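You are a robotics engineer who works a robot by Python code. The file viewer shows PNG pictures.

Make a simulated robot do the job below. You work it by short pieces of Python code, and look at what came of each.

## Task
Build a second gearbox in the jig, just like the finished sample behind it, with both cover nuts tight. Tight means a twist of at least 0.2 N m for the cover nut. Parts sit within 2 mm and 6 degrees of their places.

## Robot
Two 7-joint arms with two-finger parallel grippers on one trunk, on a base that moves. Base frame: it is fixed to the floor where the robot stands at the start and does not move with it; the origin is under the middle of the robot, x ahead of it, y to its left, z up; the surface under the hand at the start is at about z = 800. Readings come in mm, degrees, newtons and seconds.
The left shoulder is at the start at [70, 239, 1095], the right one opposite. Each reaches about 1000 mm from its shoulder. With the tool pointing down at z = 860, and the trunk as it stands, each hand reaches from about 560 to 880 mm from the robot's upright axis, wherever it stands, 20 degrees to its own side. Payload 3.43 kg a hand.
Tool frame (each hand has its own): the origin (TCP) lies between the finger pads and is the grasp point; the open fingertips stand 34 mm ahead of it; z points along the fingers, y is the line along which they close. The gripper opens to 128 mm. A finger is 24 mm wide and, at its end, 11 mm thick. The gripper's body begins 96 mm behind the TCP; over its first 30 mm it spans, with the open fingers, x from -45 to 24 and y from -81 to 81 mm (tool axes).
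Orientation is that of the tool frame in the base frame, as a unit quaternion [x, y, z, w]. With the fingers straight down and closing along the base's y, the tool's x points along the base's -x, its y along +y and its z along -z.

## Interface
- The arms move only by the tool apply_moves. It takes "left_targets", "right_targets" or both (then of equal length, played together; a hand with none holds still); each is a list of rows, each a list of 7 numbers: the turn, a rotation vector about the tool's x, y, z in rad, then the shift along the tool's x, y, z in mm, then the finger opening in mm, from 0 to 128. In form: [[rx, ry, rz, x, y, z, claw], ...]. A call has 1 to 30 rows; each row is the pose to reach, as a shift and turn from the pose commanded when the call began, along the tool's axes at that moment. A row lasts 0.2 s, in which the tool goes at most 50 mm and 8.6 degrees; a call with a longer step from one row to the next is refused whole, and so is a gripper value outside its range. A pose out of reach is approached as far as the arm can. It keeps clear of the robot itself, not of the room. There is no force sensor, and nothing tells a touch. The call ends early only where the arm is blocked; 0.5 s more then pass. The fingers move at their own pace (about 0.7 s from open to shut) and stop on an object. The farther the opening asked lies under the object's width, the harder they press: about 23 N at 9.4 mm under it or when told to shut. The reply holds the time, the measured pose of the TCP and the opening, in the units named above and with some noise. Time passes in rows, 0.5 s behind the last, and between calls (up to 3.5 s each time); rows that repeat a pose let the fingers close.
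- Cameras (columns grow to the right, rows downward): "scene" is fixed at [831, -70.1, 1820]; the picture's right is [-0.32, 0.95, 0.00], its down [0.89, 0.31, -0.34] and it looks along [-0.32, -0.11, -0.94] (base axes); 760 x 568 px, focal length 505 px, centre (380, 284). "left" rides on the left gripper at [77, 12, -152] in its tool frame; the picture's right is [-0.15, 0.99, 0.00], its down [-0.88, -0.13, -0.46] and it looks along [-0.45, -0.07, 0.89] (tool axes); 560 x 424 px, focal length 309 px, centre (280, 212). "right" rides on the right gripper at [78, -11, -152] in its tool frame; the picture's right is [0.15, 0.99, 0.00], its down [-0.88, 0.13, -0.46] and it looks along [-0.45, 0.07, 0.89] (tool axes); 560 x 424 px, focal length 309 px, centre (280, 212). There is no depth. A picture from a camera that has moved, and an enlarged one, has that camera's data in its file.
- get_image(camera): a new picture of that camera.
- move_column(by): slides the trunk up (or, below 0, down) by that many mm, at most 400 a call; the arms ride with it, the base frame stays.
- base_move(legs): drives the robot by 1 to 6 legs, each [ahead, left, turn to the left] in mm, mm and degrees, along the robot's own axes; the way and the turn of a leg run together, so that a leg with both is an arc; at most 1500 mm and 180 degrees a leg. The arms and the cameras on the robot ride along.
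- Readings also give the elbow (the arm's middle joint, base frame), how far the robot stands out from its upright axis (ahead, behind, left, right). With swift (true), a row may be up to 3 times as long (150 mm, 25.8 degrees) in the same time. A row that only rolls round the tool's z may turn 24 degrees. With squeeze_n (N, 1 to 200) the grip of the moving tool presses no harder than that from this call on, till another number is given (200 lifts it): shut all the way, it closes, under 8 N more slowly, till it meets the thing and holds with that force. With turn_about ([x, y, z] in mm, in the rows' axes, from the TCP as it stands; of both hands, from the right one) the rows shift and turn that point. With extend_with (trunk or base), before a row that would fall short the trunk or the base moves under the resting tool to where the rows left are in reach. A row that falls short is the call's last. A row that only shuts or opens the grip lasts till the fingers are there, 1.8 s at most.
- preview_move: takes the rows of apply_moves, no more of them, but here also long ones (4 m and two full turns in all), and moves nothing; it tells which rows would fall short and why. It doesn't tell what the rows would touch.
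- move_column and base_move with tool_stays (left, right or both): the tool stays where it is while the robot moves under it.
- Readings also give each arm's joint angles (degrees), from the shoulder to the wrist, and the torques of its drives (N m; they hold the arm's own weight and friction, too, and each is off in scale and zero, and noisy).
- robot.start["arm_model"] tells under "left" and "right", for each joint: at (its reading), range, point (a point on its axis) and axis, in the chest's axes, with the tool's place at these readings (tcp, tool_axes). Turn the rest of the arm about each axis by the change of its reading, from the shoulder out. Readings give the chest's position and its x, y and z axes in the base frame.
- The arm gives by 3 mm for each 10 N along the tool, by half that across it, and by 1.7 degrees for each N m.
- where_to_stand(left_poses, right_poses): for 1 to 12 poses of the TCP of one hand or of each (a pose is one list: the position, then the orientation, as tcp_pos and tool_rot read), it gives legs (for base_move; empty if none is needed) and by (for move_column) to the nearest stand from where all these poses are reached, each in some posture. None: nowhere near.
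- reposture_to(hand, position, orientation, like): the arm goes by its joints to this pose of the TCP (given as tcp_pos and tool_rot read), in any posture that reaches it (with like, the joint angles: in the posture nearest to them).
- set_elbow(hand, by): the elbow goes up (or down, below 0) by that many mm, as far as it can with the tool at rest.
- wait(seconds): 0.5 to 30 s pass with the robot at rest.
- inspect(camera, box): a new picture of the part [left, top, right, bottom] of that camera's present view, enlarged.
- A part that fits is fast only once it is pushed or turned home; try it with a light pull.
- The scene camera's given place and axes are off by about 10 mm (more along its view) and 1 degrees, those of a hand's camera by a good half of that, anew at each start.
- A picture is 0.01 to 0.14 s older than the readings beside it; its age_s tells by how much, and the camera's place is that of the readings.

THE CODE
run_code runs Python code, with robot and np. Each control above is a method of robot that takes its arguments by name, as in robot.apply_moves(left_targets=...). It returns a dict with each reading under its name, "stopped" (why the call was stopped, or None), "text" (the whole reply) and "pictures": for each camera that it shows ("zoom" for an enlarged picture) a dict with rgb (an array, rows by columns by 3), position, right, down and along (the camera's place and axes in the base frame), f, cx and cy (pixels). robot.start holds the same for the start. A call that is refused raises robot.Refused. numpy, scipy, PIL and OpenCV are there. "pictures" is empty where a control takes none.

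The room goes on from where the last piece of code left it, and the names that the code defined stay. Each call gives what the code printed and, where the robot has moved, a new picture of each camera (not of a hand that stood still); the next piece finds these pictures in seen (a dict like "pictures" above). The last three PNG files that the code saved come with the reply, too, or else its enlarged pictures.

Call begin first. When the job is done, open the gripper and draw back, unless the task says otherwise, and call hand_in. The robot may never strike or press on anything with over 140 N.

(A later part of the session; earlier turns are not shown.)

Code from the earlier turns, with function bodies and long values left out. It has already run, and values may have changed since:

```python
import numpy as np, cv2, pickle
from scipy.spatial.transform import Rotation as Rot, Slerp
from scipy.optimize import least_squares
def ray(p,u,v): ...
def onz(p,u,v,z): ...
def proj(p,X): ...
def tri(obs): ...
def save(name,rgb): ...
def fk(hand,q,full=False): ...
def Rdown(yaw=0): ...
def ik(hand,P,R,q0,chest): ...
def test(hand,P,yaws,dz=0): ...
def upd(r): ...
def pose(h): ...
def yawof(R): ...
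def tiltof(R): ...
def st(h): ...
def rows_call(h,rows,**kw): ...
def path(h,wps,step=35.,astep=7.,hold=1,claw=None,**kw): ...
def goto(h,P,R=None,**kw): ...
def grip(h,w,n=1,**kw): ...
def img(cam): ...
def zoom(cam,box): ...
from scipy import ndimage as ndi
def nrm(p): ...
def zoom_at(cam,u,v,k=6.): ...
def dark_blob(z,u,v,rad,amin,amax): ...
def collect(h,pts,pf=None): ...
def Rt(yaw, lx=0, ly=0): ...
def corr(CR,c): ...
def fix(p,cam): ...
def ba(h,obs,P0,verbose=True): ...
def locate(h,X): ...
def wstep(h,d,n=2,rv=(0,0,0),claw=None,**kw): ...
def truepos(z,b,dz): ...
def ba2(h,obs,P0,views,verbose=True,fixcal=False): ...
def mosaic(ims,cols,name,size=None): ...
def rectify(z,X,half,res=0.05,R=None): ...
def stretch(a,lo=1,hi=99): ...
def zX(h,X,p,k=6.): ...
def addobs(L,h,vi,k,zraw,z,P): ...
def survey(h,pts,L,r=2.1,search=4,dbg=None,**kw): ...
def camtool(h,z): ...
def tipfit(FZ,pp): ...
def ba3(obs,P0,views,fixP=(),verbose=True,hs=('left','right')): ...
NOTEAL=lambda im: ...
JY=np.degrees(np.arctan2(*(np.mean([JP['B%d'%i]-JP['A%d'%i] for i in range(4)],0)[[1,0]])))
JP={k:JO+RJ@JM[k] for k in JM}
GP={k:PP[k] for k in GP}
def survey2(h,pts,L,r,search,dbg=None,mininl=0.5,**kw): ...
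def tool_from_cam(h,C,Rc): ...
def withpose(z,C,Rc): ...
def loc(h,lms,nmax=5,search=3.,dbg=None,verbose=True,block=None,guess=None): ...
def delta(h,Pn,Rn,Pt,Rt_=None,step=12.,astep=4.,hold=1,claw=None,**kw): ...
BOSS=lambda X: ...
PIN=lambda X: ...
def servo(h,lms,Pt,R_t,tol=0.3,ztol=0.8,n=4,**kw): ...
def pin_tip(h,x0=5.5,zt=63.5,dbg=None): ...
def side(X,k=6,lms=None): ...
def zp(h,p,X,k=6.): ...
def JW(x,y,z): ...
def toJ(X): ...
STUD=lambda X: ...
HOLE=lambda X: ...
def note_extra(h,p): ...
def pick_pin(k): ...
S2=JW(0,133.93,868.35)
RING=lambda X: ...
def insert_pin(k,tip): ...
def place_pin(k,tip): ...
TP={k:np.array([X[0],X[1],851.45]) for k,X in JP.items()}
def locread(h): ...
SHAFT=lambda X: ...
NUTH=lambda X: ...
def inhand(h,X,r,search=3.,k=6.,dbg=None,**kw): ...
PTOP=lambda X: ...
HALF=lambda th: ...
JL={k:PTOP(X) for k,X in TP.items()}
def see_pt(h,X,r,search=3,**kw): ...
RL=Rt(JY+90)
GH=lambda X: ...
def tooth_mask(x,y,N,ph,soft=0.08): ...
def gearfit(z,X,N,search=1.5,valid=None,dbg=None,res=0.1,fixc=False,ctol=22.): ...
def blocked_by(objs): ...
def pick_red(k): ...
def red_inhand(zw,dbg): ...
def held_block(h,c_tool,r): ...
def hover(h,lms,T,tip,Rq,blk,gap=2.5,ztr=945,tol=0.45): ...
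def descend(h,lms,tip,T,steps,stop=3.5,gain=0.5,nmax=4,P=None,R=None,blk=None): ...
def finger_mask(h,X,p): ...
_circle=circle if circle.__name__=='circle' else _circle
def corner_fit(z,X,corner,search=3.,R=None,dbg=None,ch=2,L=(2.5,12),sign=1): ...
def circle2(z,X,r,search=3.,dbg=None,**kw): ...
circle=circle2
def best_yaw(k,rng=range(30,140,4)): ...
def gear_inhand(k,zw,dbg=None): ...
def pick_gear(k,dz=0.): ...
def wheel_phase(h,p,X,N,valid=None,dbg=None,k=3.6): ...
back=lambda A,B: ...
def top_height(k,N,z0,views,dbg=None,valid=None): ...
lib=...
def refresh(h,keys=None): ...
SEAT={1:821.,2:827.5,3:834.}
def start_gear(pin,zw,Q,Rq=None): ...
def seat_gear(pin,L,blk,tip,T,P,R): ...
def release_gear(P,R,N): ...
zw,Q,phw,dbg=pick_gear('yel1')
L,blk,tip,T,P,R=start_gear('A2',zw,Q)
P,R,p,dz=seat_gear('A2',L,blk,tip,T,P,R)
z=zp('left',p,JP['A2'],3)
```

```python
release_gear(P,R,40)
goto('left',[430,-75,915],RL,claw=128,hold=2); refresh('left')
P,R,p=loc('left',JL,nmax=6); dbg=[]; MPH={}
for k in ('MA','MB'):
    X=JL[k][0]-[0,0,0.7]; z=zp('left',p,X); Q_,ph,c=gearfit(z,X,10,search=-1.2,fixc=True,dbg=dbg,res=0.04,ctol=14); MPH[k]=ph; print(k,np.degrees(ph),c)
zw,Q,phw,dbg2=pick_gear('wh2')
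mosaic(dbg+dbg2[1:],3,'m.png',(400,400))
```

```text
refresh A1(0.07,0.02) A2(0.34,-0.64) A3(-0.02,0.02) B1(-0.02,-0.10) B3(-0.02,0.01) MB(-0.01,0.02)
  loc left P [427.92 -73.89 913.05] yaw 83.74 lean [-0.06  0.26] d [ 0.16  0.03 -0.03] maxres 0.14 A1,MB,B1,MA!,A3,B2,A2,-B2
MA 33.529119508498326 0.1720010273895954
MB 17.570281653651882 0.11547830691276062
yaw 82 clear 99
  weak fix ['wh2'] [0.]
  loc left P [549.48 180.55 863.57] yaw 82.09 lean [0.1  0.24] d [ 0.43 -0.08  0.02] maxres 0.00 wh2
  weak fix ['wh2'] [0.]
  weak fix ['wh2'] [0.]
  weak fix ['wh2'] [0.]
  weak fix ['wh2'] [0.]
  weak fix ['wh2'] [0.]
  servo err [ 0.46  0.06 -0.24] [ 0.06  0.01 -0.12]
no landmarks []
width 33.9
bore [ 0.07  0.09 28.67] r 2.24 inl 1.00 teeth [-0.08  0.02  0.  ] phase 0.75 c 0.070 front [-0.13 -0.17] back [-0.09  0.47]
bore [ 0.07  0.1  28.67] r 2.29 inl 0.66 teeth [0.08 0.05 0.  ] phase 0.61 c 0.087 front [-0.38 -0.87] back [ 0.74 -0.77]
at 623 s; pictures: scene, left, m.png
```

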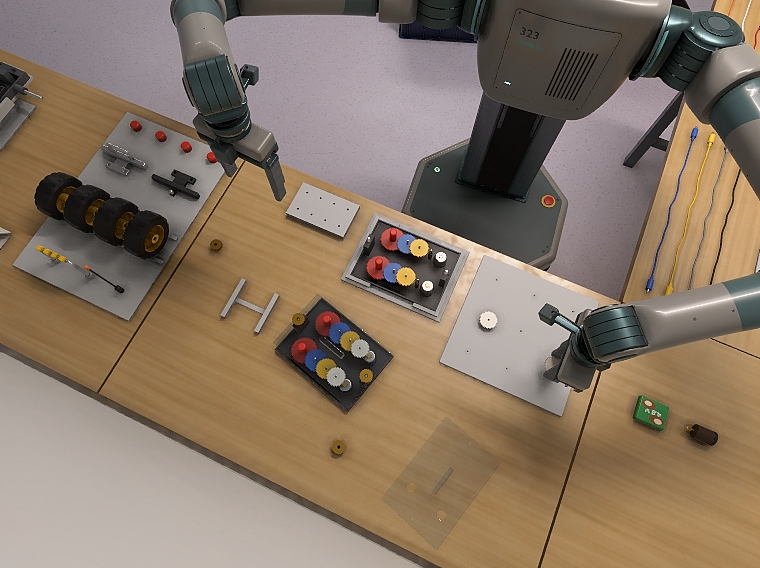

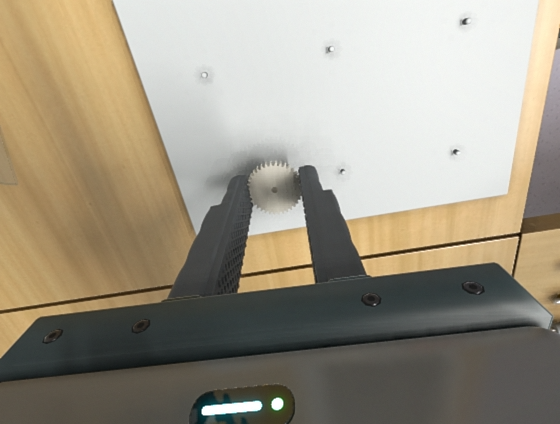

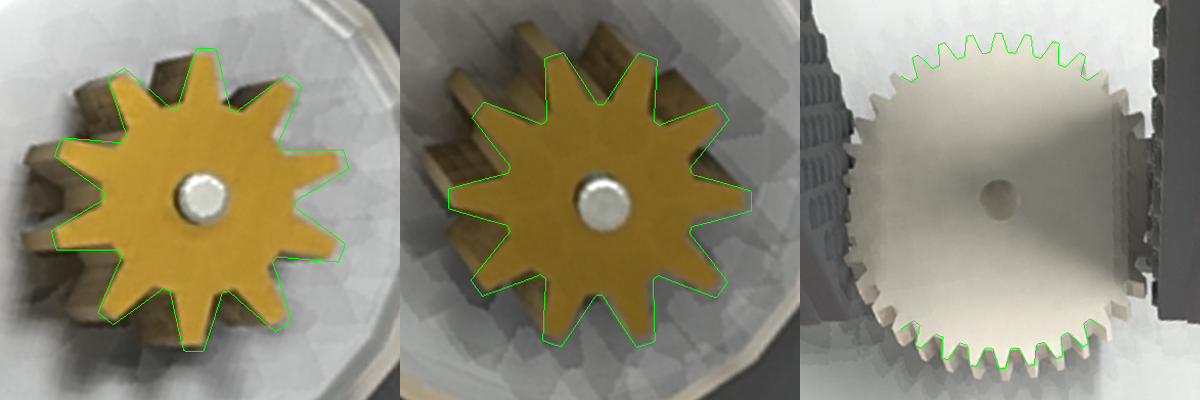

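```python
for k in ('A2','B2'): JL[k]=(TP[k],2.01,dict(sign=0,tol=0.3,ch=2))
def mesh_yaw(phw,phm):
    a=JY+90; u2=(a+180-np.degrees(phm))*10/360; f1=a-(0.5-u2)*10; y=f1-180+np.degrees(phw)
    return a+(y-a+5)%10-5
yw=mesh_yaw(np.radians(0.7),MPH['MB']); print(yw)
L,blk,tip,T,P,R=start_gear('B3',zw,Q,Rt(yw))
P,R,p,dz=seat_gear('B3',L,blk,tip,T,P,R)
z=zp('left',p,JW(36,97,846),5); save('m.png',z['rgb'])
```

```text
87.78474222984404
  loc left P [ 461.61 -121.86  908.86] yaw 87.51 lean [ 0.08 -0.2 ] d [-1.34  0.01  0.41] maxres 0.05 A1,MA!,B2,A3,B1,A2,-A2,-B2
hover [-0.23 -0.17  1.99] [ 0.17 -0.14  0.23]
cmd -4.0 lag 0.75 tip [ 0.28 -0.32 -1.26] z 851.24 lean [-0.16 -0.16] [27.92, 0.13, 9.92, -4.29]
cmd -7.0 lag 1.61 tip [ 0.06 -0.48 -3.41] z 849.09 lean [-0.16 -0.09] [26.69, 0.3, 9.7, -4.01]
cmd -9.5 lag 0.67 tip [ 0.08  0.32 -6.84] z 845.66 lean [-0.11 -0.14] [28.28, 1.52, 9.99, -3.98]
cmd -4.2 lag -0.07 tip [  0.2    0.17 -11.07] z 841.43 lean [-0.15 -0.18] [27.85, 1.06, 9.75, -4.44]
cmd -1.6 lag -0.20 tip [ -0.01  -0.12 -12.88] z 839.62 lean [-0.18 -0.17] [27.79, 0.71, 10.13, -4.48]
cmd -3.2 lag 0.50 tip [  0.49  -0.11 -13.77] z 838.73 lean [-0.13 -0.16] [27.75, 0.79, 10.18, -4.51]
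cmd -4.8 lag 0.39 tip [  0.47  -0.25 -15.49] z 837.01 lean [-0.02 -0.15] [28.18, 0.61, 10.09, -3.79]
cmd -6.4 lag 0.38 tip [ -0.29   0.01 -17.1 ] z 835.40 lean [-0.08 -0.13] [28.1, -0.05, 10.77, -4.51]
cmd -8.0 lag 0.37 tip [ -0.28  -0.01 -18.71] z 833.79 lean [-0.07 -0.07] [28.25, -0.03, 10.15, -3.87]
cmd -9.6 lag 1.08 tip [ -0.24  -0.02 -19.59] z 832.91 lean [-0.06 -0.1 ] [26.47, -0.05, 9.66, -3.35]
cmd -11.2 lag 2.63 tip [ -0.23  -0.01 -19.64] z 832.86 lean [ 0.03 -0.08] [24.5, -0.65, 8.43, -3.44]
stopped at 832.86, seat 834.00
at 636 s; pictures: scene, left, m.png
```

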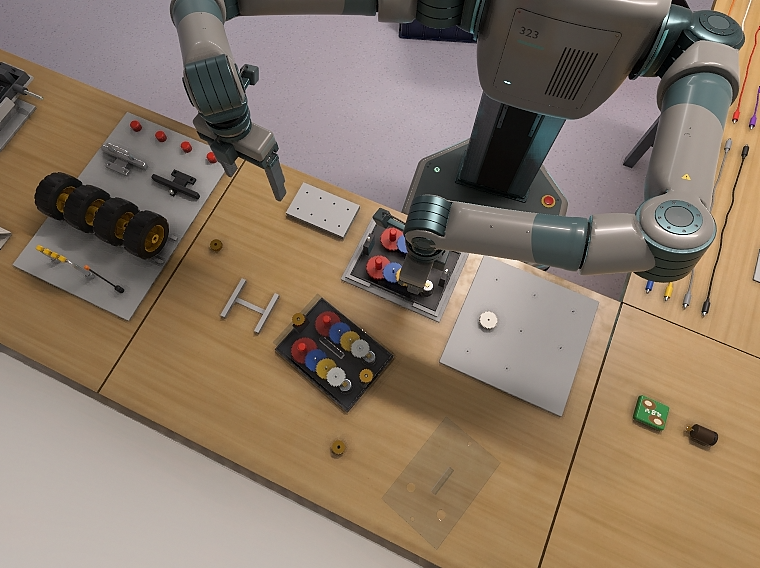

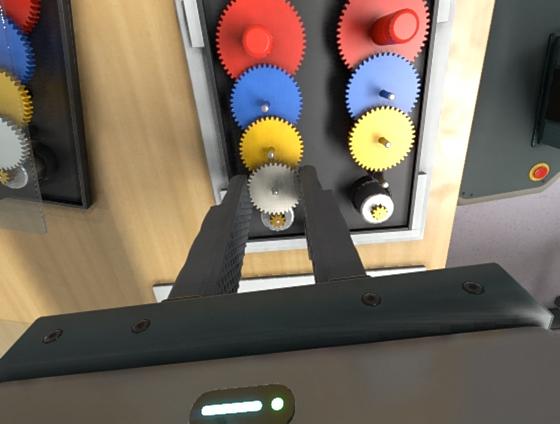

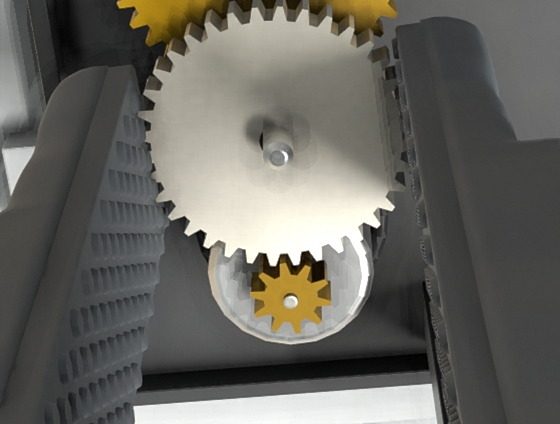

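```python
release_gear(P,R,36)
for k in ('A2','B2','B3'): JL.pop(k)
goto('left',[415,-120,920],RL,claw=128,hold=2); refresh('left')
zw,Q,phw,dbg2=pick_gear('wh1')
yw=mesh_yaw(phw,MPH['MA']); print(yw)
L,blk,tip,T,P,R=start_gear('A3',zw,Q,Rt(yw))
P,R,p,dz=seat_gear('A3',L,blk,tip,T,P,R)
z=zp('left',p,JW(-36,97,846),5); mosaic([dbg2[1],z['rgb']],2,'m.png',(560,424))
```

```text
refresh A1(-0.04,0.01) A3(0.04,-0.01) B1(-0.01,0.01) MB(0.01,-0.02)
yaw 82 clear 99
  weak fix ['wh1'] [0.]
  loc left P [490.44  40.98 862.  ] yaw 82.25 lean [-0.29  0.09] d [-1.26 -0.66 -0.37] maxres 0.00 wh1
  weak fix ['wh1'] [0.]
  weak fix ['wh1'] [0.]
  servo err [-0.17  0.06  0.16] [-0.21  0.03 -0.17]
no landmarks []
width 34.1
bore [-0.2   0.16 28.48] r 2.07 inl 0.73 teeth [0.21 0.06 0.  ] phase 4.34 c 0.071 front [-0.6 -1.4] back [ 0.36 -0.02]
bore [-1.08  0.1  28.48] r 2.24 inl 0.30 teeth [-0.65 -0.51  0.  ] phase 5.73 c 0.194 front [ 0.24 -4.67] back [-3.74  5.67]
88.38333346622855
  loc left P [ 392.65 -113.12  909.18] yaw 88.45 lean [ 0.13 -0.52] d [0.14 0.08 0.36] maxres 0.03 A1,MB,B1,-A1
hover [ 0.29 -0.13  1.86] [ 0.01 -0.28 -0.08]
cmd -4.0 lag 0.17 tip [ 0.01  0.91 -1.97] z 850.53 lean [-0.1  -0.03] [25.93, 2.16, 10.2, -3.78]
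cmd -7.0 lag 0.40 tip [ 0.59  0.22 -4.74] z 847.76 lean [-0.19  0.07] [24.91, 0.35, 8.85, -4.45]
cmd -9.5 lag 0.95 tip [ 0.3   0.17 -6.68] z 845.82 lean [-0.12  0.11] [26.3, 0.79, 10.61, -3.58]
cmd -4.3 lag 0.18 tip [ -0.32   0.13 -10.82] z 841.68 lean [-0.12 -0.03] [25.25, 1.22, 11.05, -4.24]
cmd -1.6 lag -0.93 tip [  0.46   0.38 -13.35] z 839.15 lean [-0.13  0.09] [26.36, 1.68, 10.97, -4.48]
cmd -3.2 lag 0.26 tip [  0.43   0.21 -13.75] z 838.75 lean [-0.27  0.26] [26.26, 0.12, 10.94, -5.14]
cmd -4.8 lag 0.02 tip [  0.08   0.35 -15.6 ] z 836.90 lean [0.03 0.23] [25.7, 0.4, 10.51, -3.77]
cmd -6.4 lag 0.20 tip [ -0.03   0.25 -17.02] z 835.48 lean [-0.1  0.3] [25.02, -0.32, 11.33, -4.63]
cmd -8.0 lag 0.34 tip [  0.06   0.33 -18.48] z 834.02 lean [-0.14  0.3 ] [25.32, 0.27, 10.38, -4.96]
cmd -9.6 lag 1.55 tip [  0.06   0.3  -18.86] z 833.64 lean [0.01 0.33] [24.35, -1.22, 10.37, -3.49]
cmd -11.2 lag 3.17 tip [  0.01   0.3  -18.85] z 833.65 lean [0.08 0.31] [22.3, -1.34, 9.6, -4.16]
stopped at 833.65, seat 834.00
at 659 s; pictures: scene, left, m.png
```

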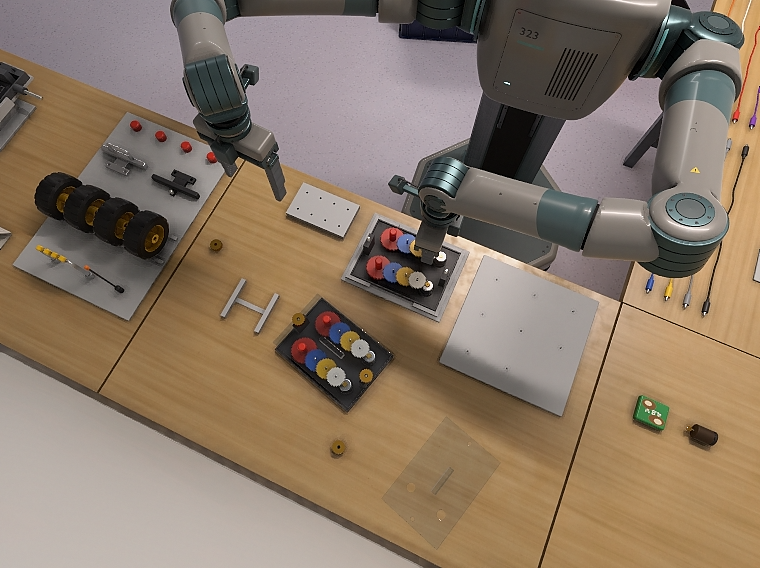

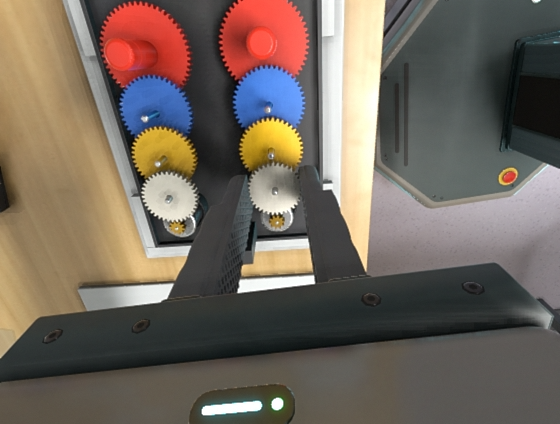

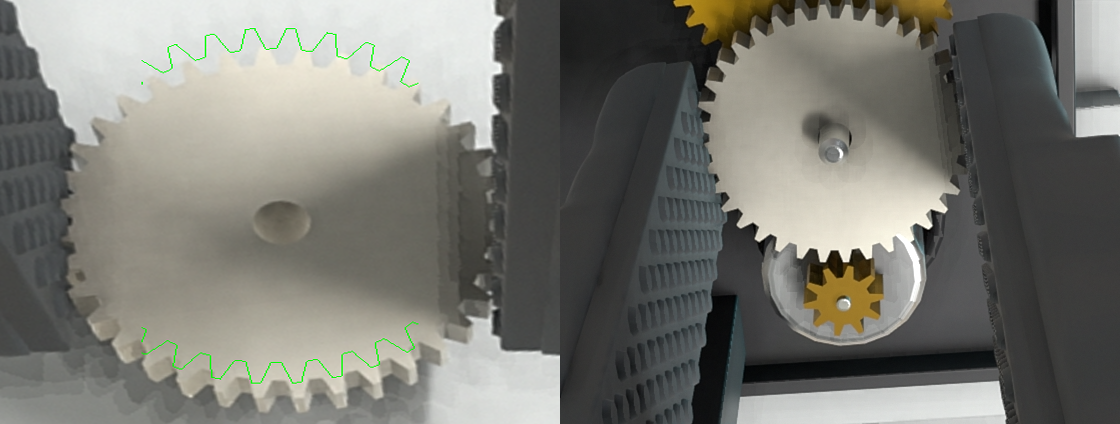

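```python
release_gear(P,R,36)
JL.pop('A3',None); JL['S2']=STUD(S2)
VS=[]
for Pq,Rq in [([425,-140,925],RL),([430,-160,925],Rt(0)),([415,-160,925],Rt(178))]:
    goto('left',Pq,Rq,claw=128,hold=2); P,R,p=loc('left',JL,nmax=8)
    VS.append((p,{k:zp('left',p,JP[k]*[1,1,0]+[0,0,827.5+6.5*int(k[1])],4) for k in JP}))
dbg=[]
for k in JP:
    i=int(k[1]); N=[52,44,40,36][i]; X=JP[k]*[1,1,0]+[0,0,827.5+6.5*i]; o=[]
    val=(lambda A,B:B<0.35*N/2) if i<3 else (lambda A,B:B<0.8*N/2)
    for p,Z in VS:
        Q_,ph,c=gearfit(Z[k],X,N,search=1.,valid=val)
        if c<0.12: o.append((Z[k],*proj(Z[k],Q_)))
    if len(o)>1: X_,e=tri(o); print(k,'off',X_-X,np.round(e,2))
    else: print(k,'few views')
z=zoom('left',[150,40,400,229])
```

```text
loc left P [ 427.79 -141.25  926.09] yaw 83.70 lean [-0.14 -0.24] d [0.36 0.03 0.27] maxres 0.20 A1,S2,S1,B1,MB,MA!
  loc left P [ 430.   -160.69  925.92] yaw -0.36 lean [-0.37 -0.  ] d [2.88 1.46 0.82] maxres 0.15 A1,pA,MB,S1,B1,MA
  loc left P [ 414.12 -158.1   924.77] yaw 177.92 lean [-0.01 -0.13] d [-0.19 -0.66  1.44] maxres 0.25 A1,pB,S2,B1,MB!,MA!,-B1
A0 off [-0.36 -0.44 -0.4 ] [0.19 0.19]
A1 off [-0.53  0.41 -0.4 ] [0.2  0.11 0.1 ]
A2 off [ 0.27 -0.15 -0.53] [0.11 0.08 0.08]
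A3 off [-0.12 -0.44 -0.7 ] [0.06 0.08 0.05]
B0 off [-0.57 -0.39  0.3 ] [0.26 0.21 0.22]
B1 off [-0.26  0.44 -0.44] [0.2  0.17 0.22]
B2 off [-0.71  0.01 -0.61] [0.18 0.15 0.24]
B3 off [-0.53 -0.47 -0.72] [0.13 0.12 0.22]
at 672 s; pictures: scene, left, 3079_zoom.png, 3080_zoom.png, 3081_zoom.png
```

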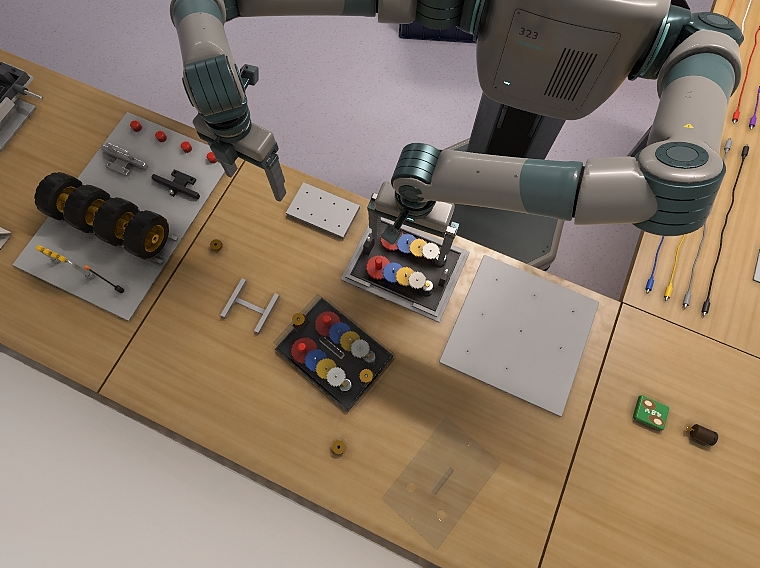

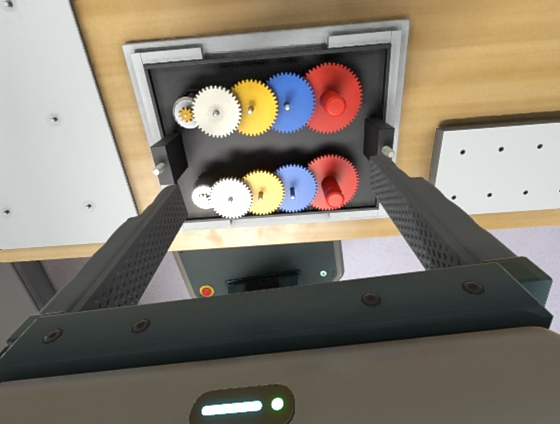

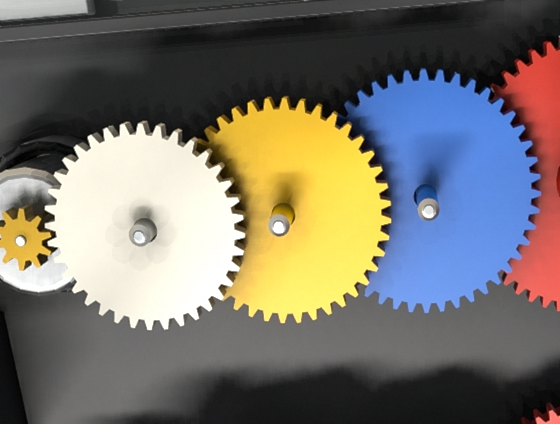

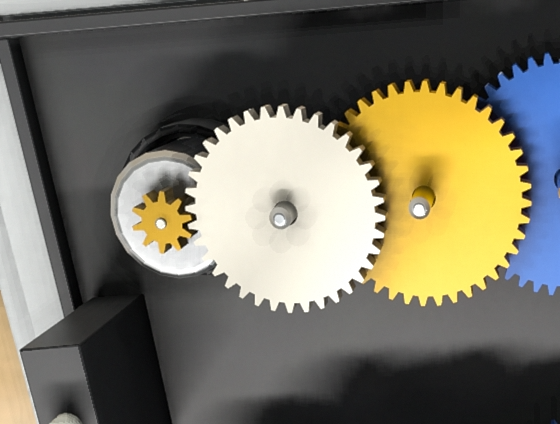

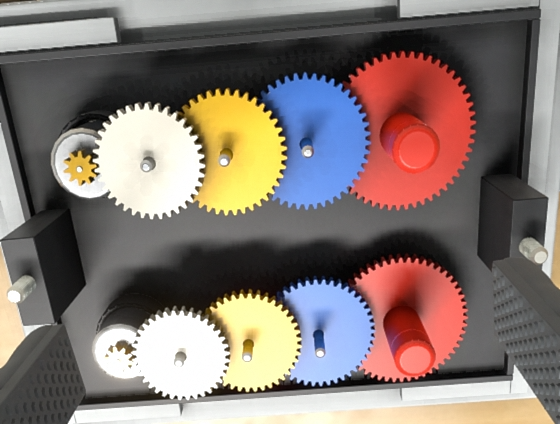

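```python
S=img('scene')
for uv in [(250,152),(484,256),(598,297)]: print(onz(S,*uv,800))
path('left',[([430,-150,980],Rt(170)),([560,40,980],Rt(162))]); st('left')
r=upd(robot.base_move(legs=[[140,0,0]])); print(r['stopped'],r['robot x, y, heading'],r['stands out']); st('left'); st('right')
goto('left',[800,40,930],Rt(162),hold=2); st('left')
```

```text
[ 271.13 -587.68  800.  ]
[349.83   5.7  800.  ]
[362.67 259.54 800.  ]
left P [560.7  37.7 982.6] yaw 162.1 lean [ 0.19 -0.26] w 127.9 q [110.1, 16.2, -103.8, 83.1, -70.2, 84.3, 45.8] stop None
None [51.1, 1.9, -0.3] [743.0, 299.0, 404.0, 716.0]
left P [700.8  37.1 983. ] yaw 161.9 lean [ 0.11 -0.02] w 127.9 q [110.1, 16.2, -103.8, 83.0, -70.1, 84.5, 45.7] stop None
right P [ 555.5 -472.4 1000.1] yaw -10.0 lean [ 0.32 -0.26] w 100.5 q [96.4, 72.2, -76.3, 108.6, -82.1, 107.7, -132.6] stop None
left P [798.3  39.5 930.3] yaw 161.9 lean [ 0. -0.] w 127.9 q [102.2, 8.2, -104.9, 57.4, -72.9, 85.4, 29.1] stop None
at 679 s; pictures: scene, right, left
```

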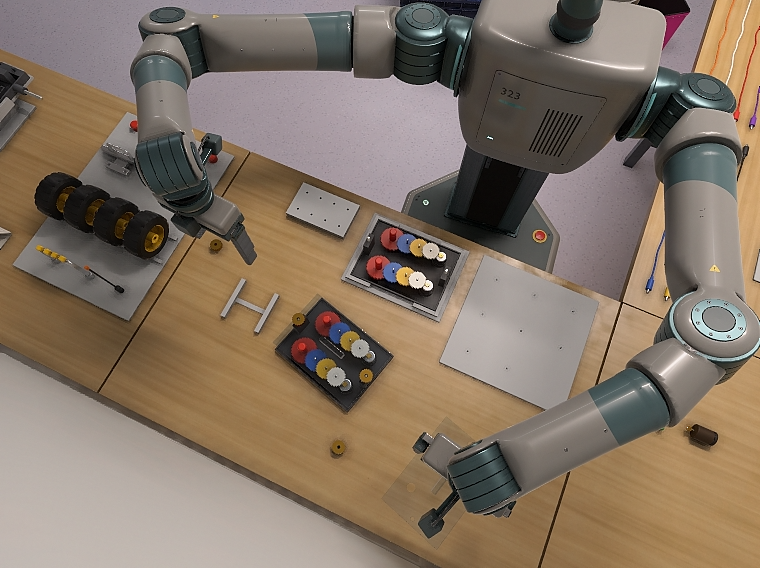

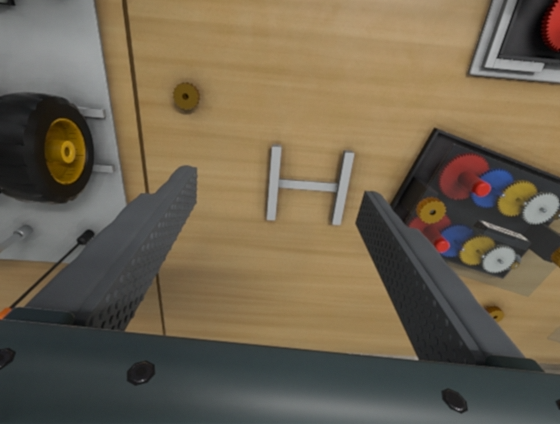

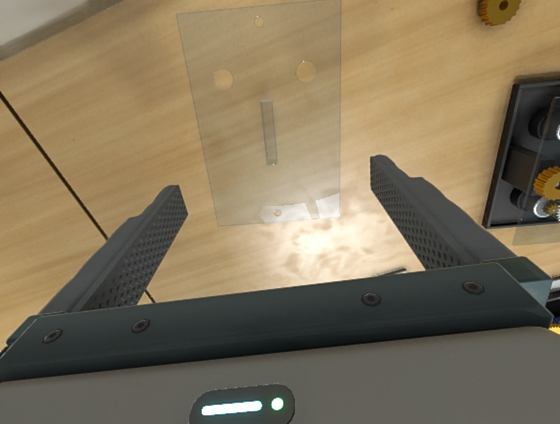

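```python
P,R,pa=locread('left')
CH={'h1':onz(pa,259,21.5,802.5),'h2':onz(pa,277,213,802.5),'rA':onz(pa,223,78.5,802.5),'rB':onz(pa,305.5,70.5,802.5),'hd':onz(pa,269,135,815)}
print(CH, np.linalg.norm(CH['h1']-CH['h2']))
ZA={k:zp('left',pa,X,6 if k!='hd' else 4.5) for k,X in CH.items()}
goto('left',[815,30,925],Rt(80),hold=2); st('left'); P,R,pb=locread('left')
ZB={k:zp('left',pb,X,6 if k!='hd' else 4.5) for k,X in CH.items()}
mosaic([stretch(rectify(Z[k],X,14,0.1)) for Z in (ZA,ZB) for k,X in CH.items() if k!='hd'],4,'m.png')
mosaic([stretch(Z['hd']['rgb'],0.2,99.8) for Z in (ZA,ZB)],2,'m2.png')
```

```text
{'h1': array([897.87,   4.46, 802.5 ]), 'h2': array([737.4 ,  70.58, 802.5 ]), 'rA': array([874.99,  52.49, 802.5 ]), 'rB': array([848.37, -13.84, 802.5 ]), 'hd': array([816.25,  38.06, 815.  ])} 173.56434956777304
left P [817.   29.3 925.5] yaw 79.9 lean [-0.07  0.09] w 127.9 q [98.5, 4.7, -99.3, 49.1, -78.0, 89.1, -56.4] stop None
at 682 s; pictures: scene, left, m.png, m2.png
```

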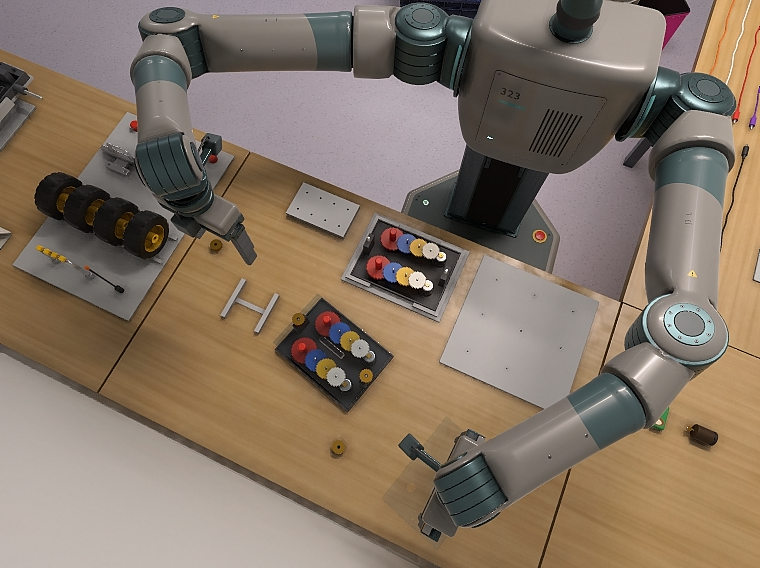

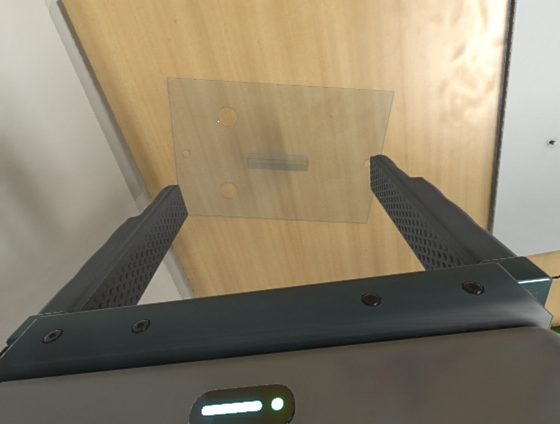

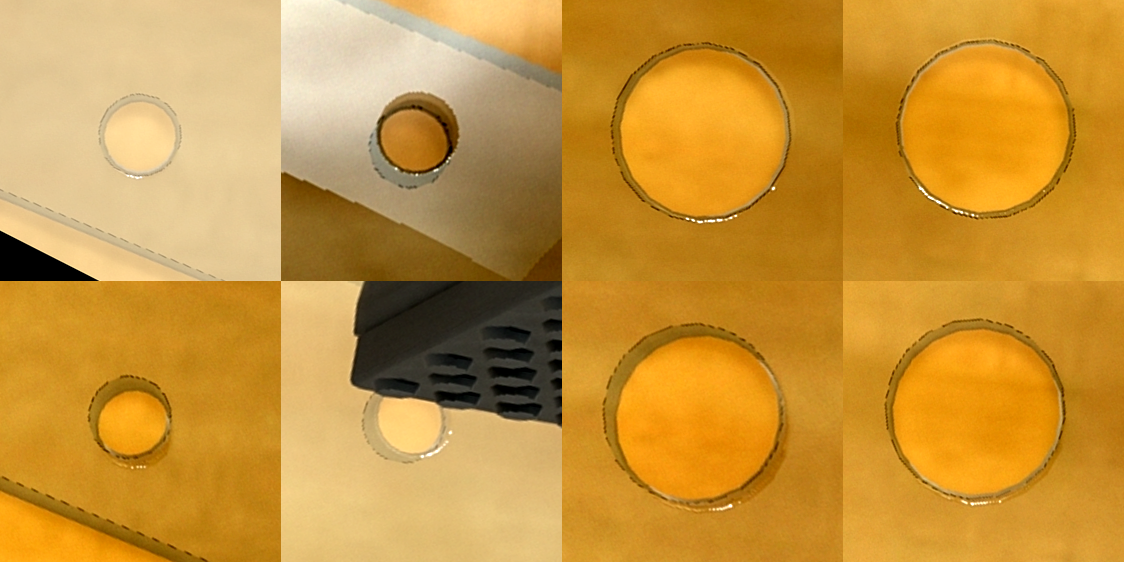

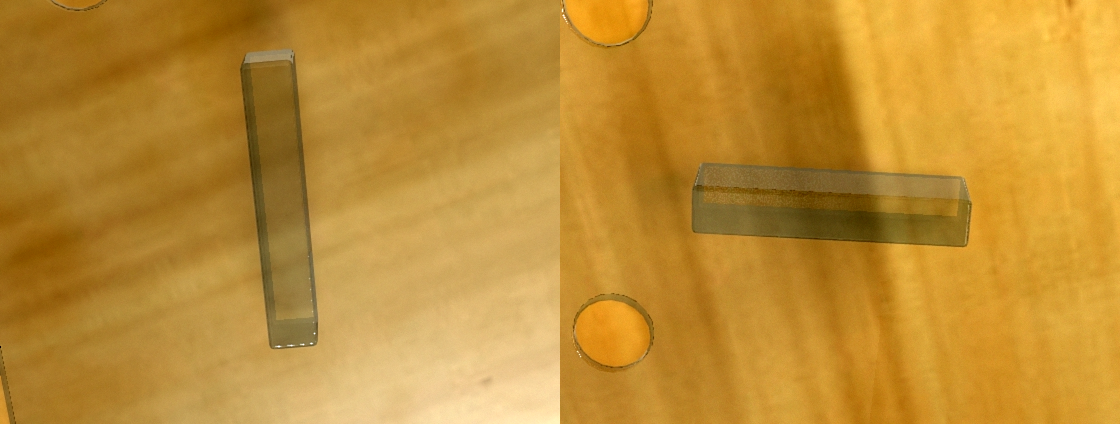

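```python
lib=r'''
def bright_hole(z,X,r,dbg=None,search=3.):
    res=0.08; im=rectify(z,X,r+search+1.5,res); n=im.shape[0]//2; g=ndi.gaussian_filter(im.astype(float)@[1,0.3,-0.6],1.)
    Y,Xg=np.mgrid[-n:n+1,-n:n+1]*res
    Q,rr,sc,inl=_circle(z,X,r,search,sign=-1,ch=lambda a:a@[1,0.3,-0.6],res=0.08,tol=0.7); c=(Q-X)[:2]
    for it in range(2):
        rr_=np.hypot(Y-c[0],Xg-c[1]); vin=np.median(g[rr_<r*0.7]); vout=np.median(g[(rr_>r+1.2)&(rr_<r+2.2)])
        lab,_=ndi.label((g>(vin+vout)/2)&(rr_<r+1.2)); b=ndi.binary_fill_holes(lab==lab[int(round(c[0]/res))+n,int(round(c[1]/res))+n]); b=ndi.binary_opening(b,iterations=3)
        c=np.array([Y[b].mean(),Xg[b].mean()])
    if dbg is not None:
        o=stretch(im).copy(); o[b^ndi.binary_erosion(b)]=(0,255,0); dbg.append(o)
    return np.array(X)+[c[0],c[1],0],np.sqrt(b.sum()/np.pi)*res,vin-vout
'''
open('/workdir/lib20.py','w').write(lib); exec(lib)
dbg=[]; CH2={}
for k,r_ in [('h1',3.6),('rA',8.4),('rB',8.4)]:
    o=[]
    for Z in (ZA,ZB):
        Q,rr,c=bright_hole(Z[k],CH[k]*[1,1,0]+[0,0,801.5],r_,dbg); print(k,Q,rr,c); o.append((Z[k],*proj(Z[k],Q)))
    CH2[k]=onz(*o[0],801.5); print(tri(o))
for a,b in [((241,64),(693-560,232)),((296,61),(693-560,186)),((317,346),(971-560,202)),((270,349),(968-560,246))]: print(tri([(ZA['hd'],*a),(ZB['hd'],*b)]))
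m=(CH2['rA']+CH2['rB'])/2; d=CH2['rA']-CH2['rB']; ax=np.array([d[1],-d[0],0]); ax/=np.linalg.norm(ax)
print('axis',np.degrees(np.arctan2(ax[1],ax[0])),np.degrees(np.arctan2(*(CH2['h1']-m)[[1,0]])),np.degrees(np.arctan2(*(CH['h1']-CH['h2'])[[1,0]])),np.linalg.norm(d),np.linalg.norm(CH2['h1']-m),'centre',m-47*ax)
mosaic(dbg,6,'m.png',(200,200))
```

```text
h1 [897.98   4.36 801.5 ] 3.116615125240139 23.53496403369695
h1 [898.47   3.78 801.5 ] 3.0979300173496114 19.899222423412937
(array([898.13,   4.03, 801.91]), [np.float64(0.3737429996153636), np.float64(0.3737429996154192)])
rA [874.69  52.59 801.5 ] 7.897106526618725 28.222707711464807
rA [875.13  52.23 801.5 ] 7.886006196510912 19.69397630972844
(array([874.81,  52.24, 802.17]), [np.float64(0.26460440715526373), np.float64(0.2646044071552034)])
rB [847.23 -13.64 801.5 ] 8.145240794809204 19.225441607604125
rB [847.79 -14.6  801.5 ] 8.040903100603025 18.463862593959334
(array([847.5 , -14.12, 801.56]), [np.float64(0.5593344050878485), np.float64(0.5593344050877652)])
(array([844.99,  30.78, 820.59]), [np.float64(0.19831593728391675), np.float64(0.19831593728400632)])
(array([841.02,  21.27, 822.83]), [np.float64(0.14193670294597258), np.float64(0.1419367029459848)])
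(array([790.13,  42.97, 821.19]), [np.float64(0.26915059713279404), np.float64(0.26915059713274514)])
(array([793.4 ,  52.18, 819.5 ]), [np.float64(0.20499776107384587), np.float64(0.20499776107382078)])
axis -22.52449924485758 -22.213887544461368 -22.39560639126252 71.69918070455722 39.99072615957241 centre [817.54  37.48 801.5 ]
at 682 s; pictures: m.png
```

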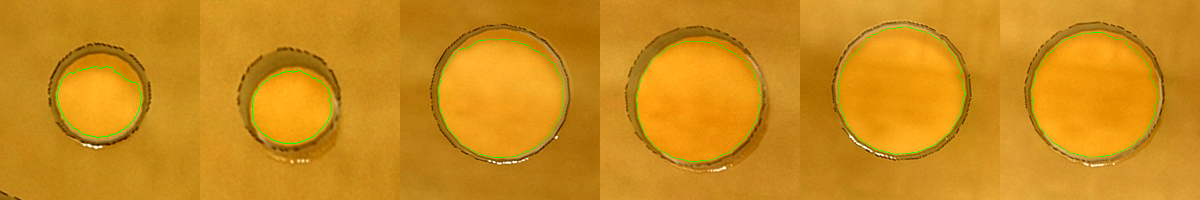

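```python
dbg=[]
for k,r_ in [('h1',4.2),('rA',9.0),('rB',9.0)]:
    o=[]
    for Z in (ZA,ZB):
        Q,rr,sc,inl=circle(Z[k],CH2[k]*[1,1,0]+[0,0,803],r_,2,sign=1,ch=0,res=0.07,tol=0.35,dbg=dbg); print(k,Q,rr,sc,inl); o.append((Z[k],*proj(Z[k],Q)))
    CH2[k]=onz(*o[0],803.)
mosaic(dbg,6,'m.png',(200,200))
m=(CH2['rA']+CH2['rB'])/2; d=CH2['rA']-CH2['rB']; ax=np.array([d[1],-d[0],0]); ax/=np.linalg.norm(ax); CY=np.degrees(np.arctan2(ax[1],ax[0])); CC=m-47*ax; print(CY,CC,np.linalg.norm(d),np.linalg.norm(CH2['h1']-m))
CL={'h1':(CH2['h1'],4.2,dict(sign=1,ch=0,res=0.07,tol=0.35)),'rA':(CH2['rA'],9.,dict(sign=1,ch=0,res=0.07,tol=0.35)),'rB':(CH2['rB'],9.,dict(sign=1,ch=0,res=0.07,tol=0.35))}
Rg=Rt(CY+180); Pg=np.array([CC[0],CC[1],840.5])
path('left',[([CC[0],CC[1],925],Rg),(Pg+[0,0,28],Rg)],claw=26)
P,R,p=loc('left',CL); delta('left',P,R,Pg,Rg,step=7)
P,R,p=servo('left',CL,Pg,Rg,tol=0.6,n=3)
z=zp('left',p,CC,2.5); save('m2.png',z['rgb'])
```

```text
h1 [897.28   4.4  803.  ] 4.1615248406236045 0.6571948370759852 0.975
h1 [897.26   3.31 803.  ] 4.194151165179056 0.6534131923515104 0.8833333333333333
rA [874.18  52.25 803.  ] 8.982348798832374 0.5920751043409079 0.9166666666666666
rA [874.06  51.38 803.  ] 9.01912322370169 0.6322909040840611 0.8833333333333333
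rB [847.32 -13.56 803.  ] 8.963673252783602 0.6245984643413243 0.8916666666666667
rB [847.06 -14.71 803.  ] 9.029517247767352 0.602686849527047 0.825
-22.202634998856098 [817.24  37.1  803.  ] 71.0803809637984 39.46798407350408
  loc left P [816.74  37.74 868.55] yaw 157.84 lean [-0.14  0.09] d [-0.13 -0.33  0.06] maxres 0.01 h1,rA,rB
  loc left P [818.03  37.07 840.72] yaw 157.78 lean [ 0.36 -0.04] d [-0.56  0.39  1.36] maxres 0.01 h1,rA,rB
  loc left P [817.24  37.68 840.63] yaw 157.75 lean [-0.23 -0.33] d [ 0.42 -0.17  0.28] maxres 0.03 h1,rA,rB
  loc left P [816.5   37.9  839.48] yaw 157.74 lean [ 0.15 -0.05] d [-0.19  0.39  0.1 ] maxres 0.03 h1,rA,rB
  loc left P [817.06  36.37 840.63] yaw 157.75 lean [ 0.14 -0.11] d [ 0.05 -0.12 -0.27] maxres 0.03 h1,rA,rB
  servo err [ 0.18  0.74 -0.13] [0.11 0.14 0.05]
at 689 s; pictures: scene, left, m.png, m2.png
```

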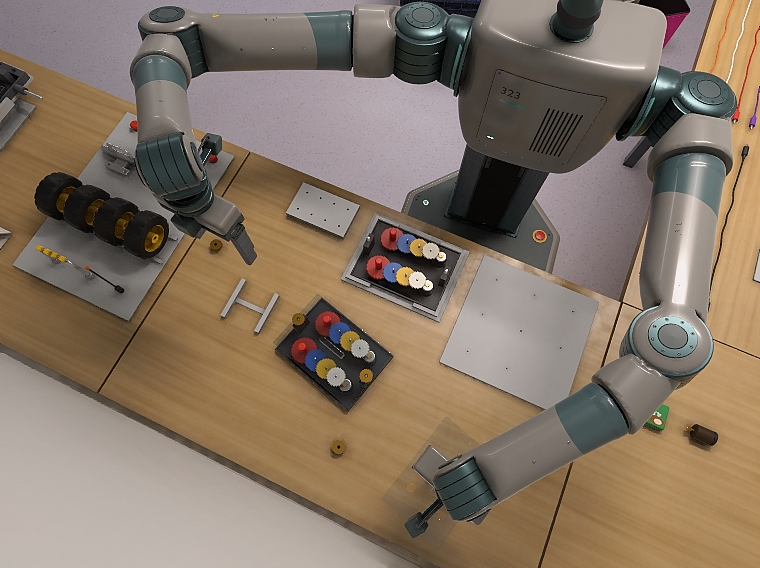

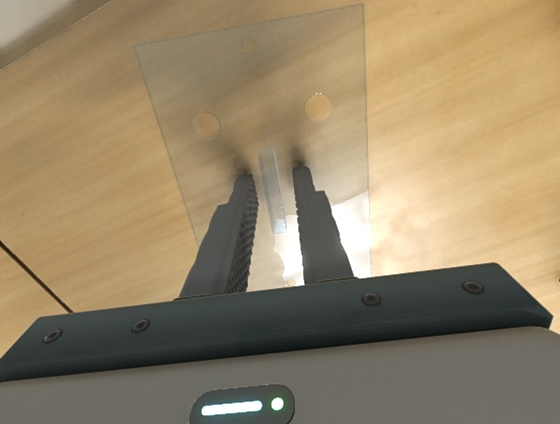

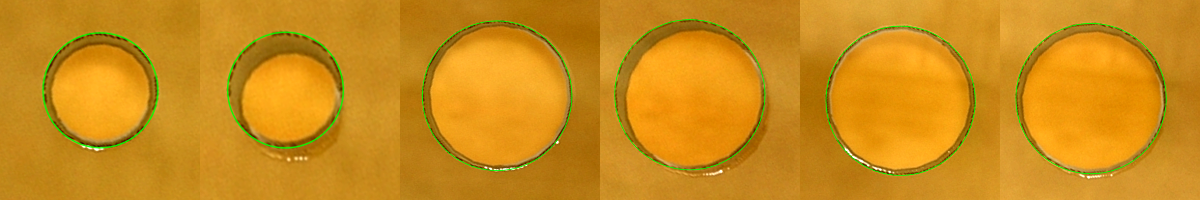

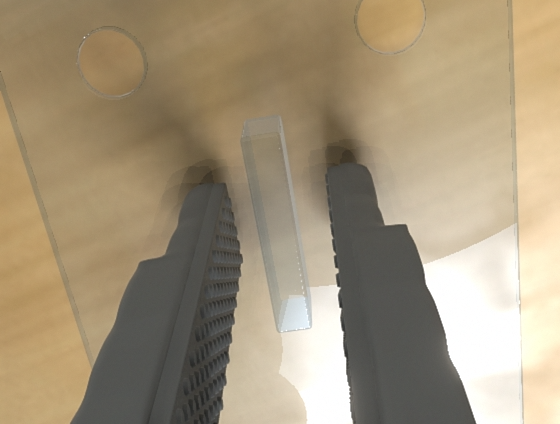

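```python
lib=r'''
CM={'h1':np.array([87.,0,0]),'rL':np.array([47.,-36,0]),'rR':np.array([47.,36,0])}
def cover_inhand(z0,dbg=None,x0=(0,0,0),sign=1):
    h='left'; p=camtool(h,img(h)); obs=[]
    for k,m in CM.items():
        X=Rot.from_euler('z',x0[2],degrees=True).as_matrix()@m+[x0[0],x0[1],z0]; z=camtool(h,zoom_at(h,*proj(p,X)))
        Q,rr,sc,inl=circle(z,X,4.22 if k=='h1' else 9.1,2,sign=sign,ch=0,res=0.07,tol=0.35,dbg=dbg); obs.append((z,m,proj(z,Q))); print(' ',k,Q,'%.2f %.2f %.2f'%(rr,sc,inl))
    def res(x):
        Rz=Rot.from_euler('z',x[2],degrees=True).as_matrix()
        return np.concatenate([(proj(z,Rz@m+[x[0],x[1],x[3]])-uv)/z['f']*200 for z,m,uv in obs])
    s=least_squares(res,[0,0,0,z0]); print('cover x,y,yaw,z',s.x,'res',abs(s.fun).max()); return s.x
'''
open('/workdir/lib21.py','w').write(lib); exec(lib)
grip('left',0,2); st('left'); dbg=[]
c0=cover_inhand(40.3,dbg)
P,R=pose('left'); delta('left',P,R,P+[0,0,25],step=4)
c1=cover_inhand(c0[3],dbg,c0); st('left')
mosaic(dbg,3,'m.png',(330,330))
```

```text
left P [816.3  36.4 841. ] yaw 157.7 lean [ 0.22 -0.04] w 9.5 q [94.0, 5.5, -105.7, 51.0, -77.3, 80.3, 21.8] stop None
  h1 [86.44  0.22 40.3 ] 4.22 0.51 0.97
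  rL [ 48.77 -35.17  40.3 ] 8.96 0.04 0.47
  rR [48.32 34.64 40.3 ] 8.96 0.04 0.49
cover x,y,yaw,z [ 0.08 -1.21  0.48 48.41] res 0.41728847030855576
  h1 [87.03 -0.57 48.41] 4.25 0.25 0.82
  rL [ 47.79 -36.4   48.41] 9.08 -0.02 0.35
  rR [47.53 35.31 48.41] 9.11 0.02 0.38
cover x,y,yaw,z [ 0.27 -0.83  0.13 50.14] res 0.23213942790118133
left P [816.7  36.  864.1] yaw 157.7 lean [ 0.11 -0.02] w 9.5 q [95.8, 5.7, -105.0, 51.3, -76.6, 82.1, 21.9] stop None
at 691 s; pictures: scene, left, m.png
```

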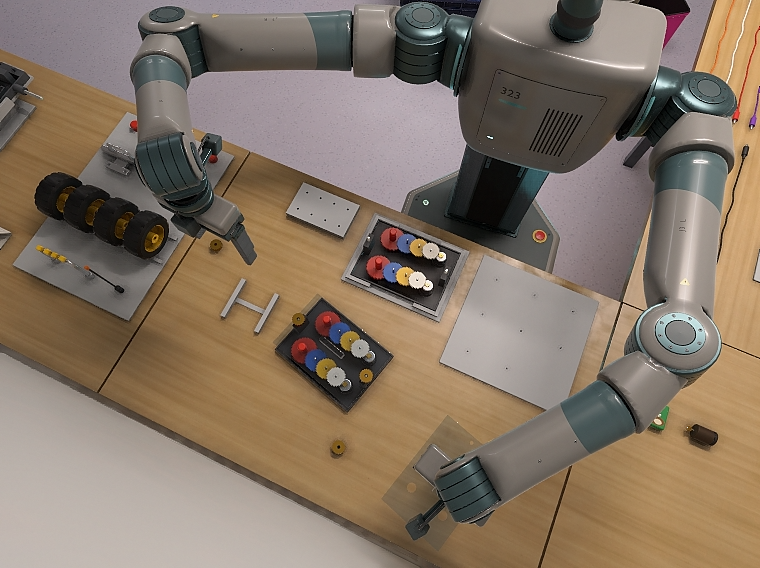

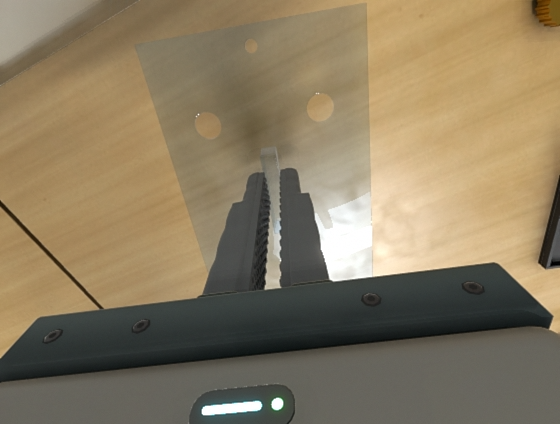

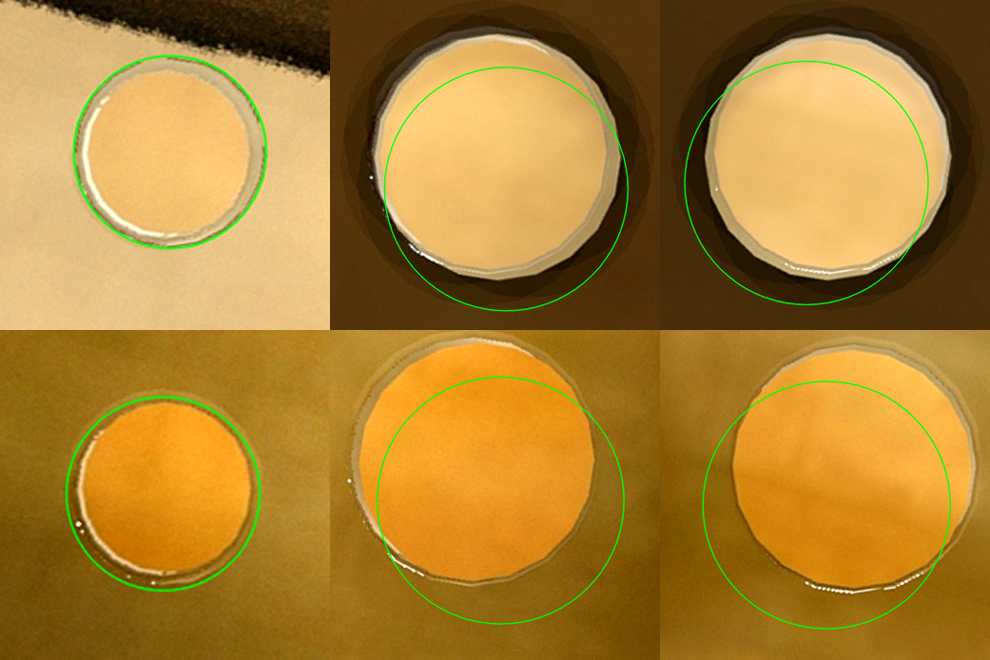

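```python
lib=r'''
def cover_inhand(z0,dbg=None,x0=(0,0,0)):
    h='left'; p=camtool(h,img(h)); obs=[]
    for k,m in CM.items():
        X=Rot.from_euler('z',x0[2],degrees=True).as_matrix()@m+[x0[0],x0[1],z0]; z=camtool(h,zoom_at(h,*proj(p,X)))
        Q,rr,c=bright_hole(z,X,3.4 if k=='h1' else 8.3,dbg); obs.append((z,m,proj(z,Q))); print(' ',k,Q,'%.2f %.1f'%(rr,c))
    def res(x):
        Rz=Rot.from_euler('z',x[2],degrees=True).as_matrix()
        return np.concatenate([(proj(z,Rz@m+[x[0],x[1],x[3]])-uv)/z['f']*200 for z,m,uv in obs])
    s=least_squares(res,[0,0,0,z0]); print('cover x,y,yaw,z',s.x,'res',abs(s.fun).max()); return s.x
'''
open('/workdir/lib22.py','w').write(lib); exec(lib)
dbg=[]; c1=cover_inhand(38.5,dbg)
path('left',[([800,37,940],Rg),([700,20,945],Rt(140))],step=20,astep=4); st('left')
c2=cover_inhand(c1[3],dbg,c1)
mosaic(dbg,3,'m.png',(330,330))
```

```text
h1 [86.36  0.34 38.5 ] 3.50 26.6
  rL [ 46.48 -35.68  38.5 ] 8.24 32.1
  rR [46.45 36.22 38.5 ] 8.29 30.8
cover x,y,yaw,z [-0.61  0.22  0.05 38.87] res 0.0342096591757246
left P [699.6  20.  946.1] yaw 140.2 lean [-0.25  0.33] w 9.5 q [105.7, 14.5, -102.6, 82.7, -73.9, 83.9, 26.2] stop None
  h1 [86.43  0.35 38.87] 3.49 31.4
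  rL [ 46.48 -35.73  38.87] 8.23 30.9
  rR [46.41 36.29 38.87] 8.30 35.4
cover x,y,yaw,z [-0.56  0.23  0.07 38.86] res 0.016153233275003353
at 694 s; pictures: scene, left, m.png
```

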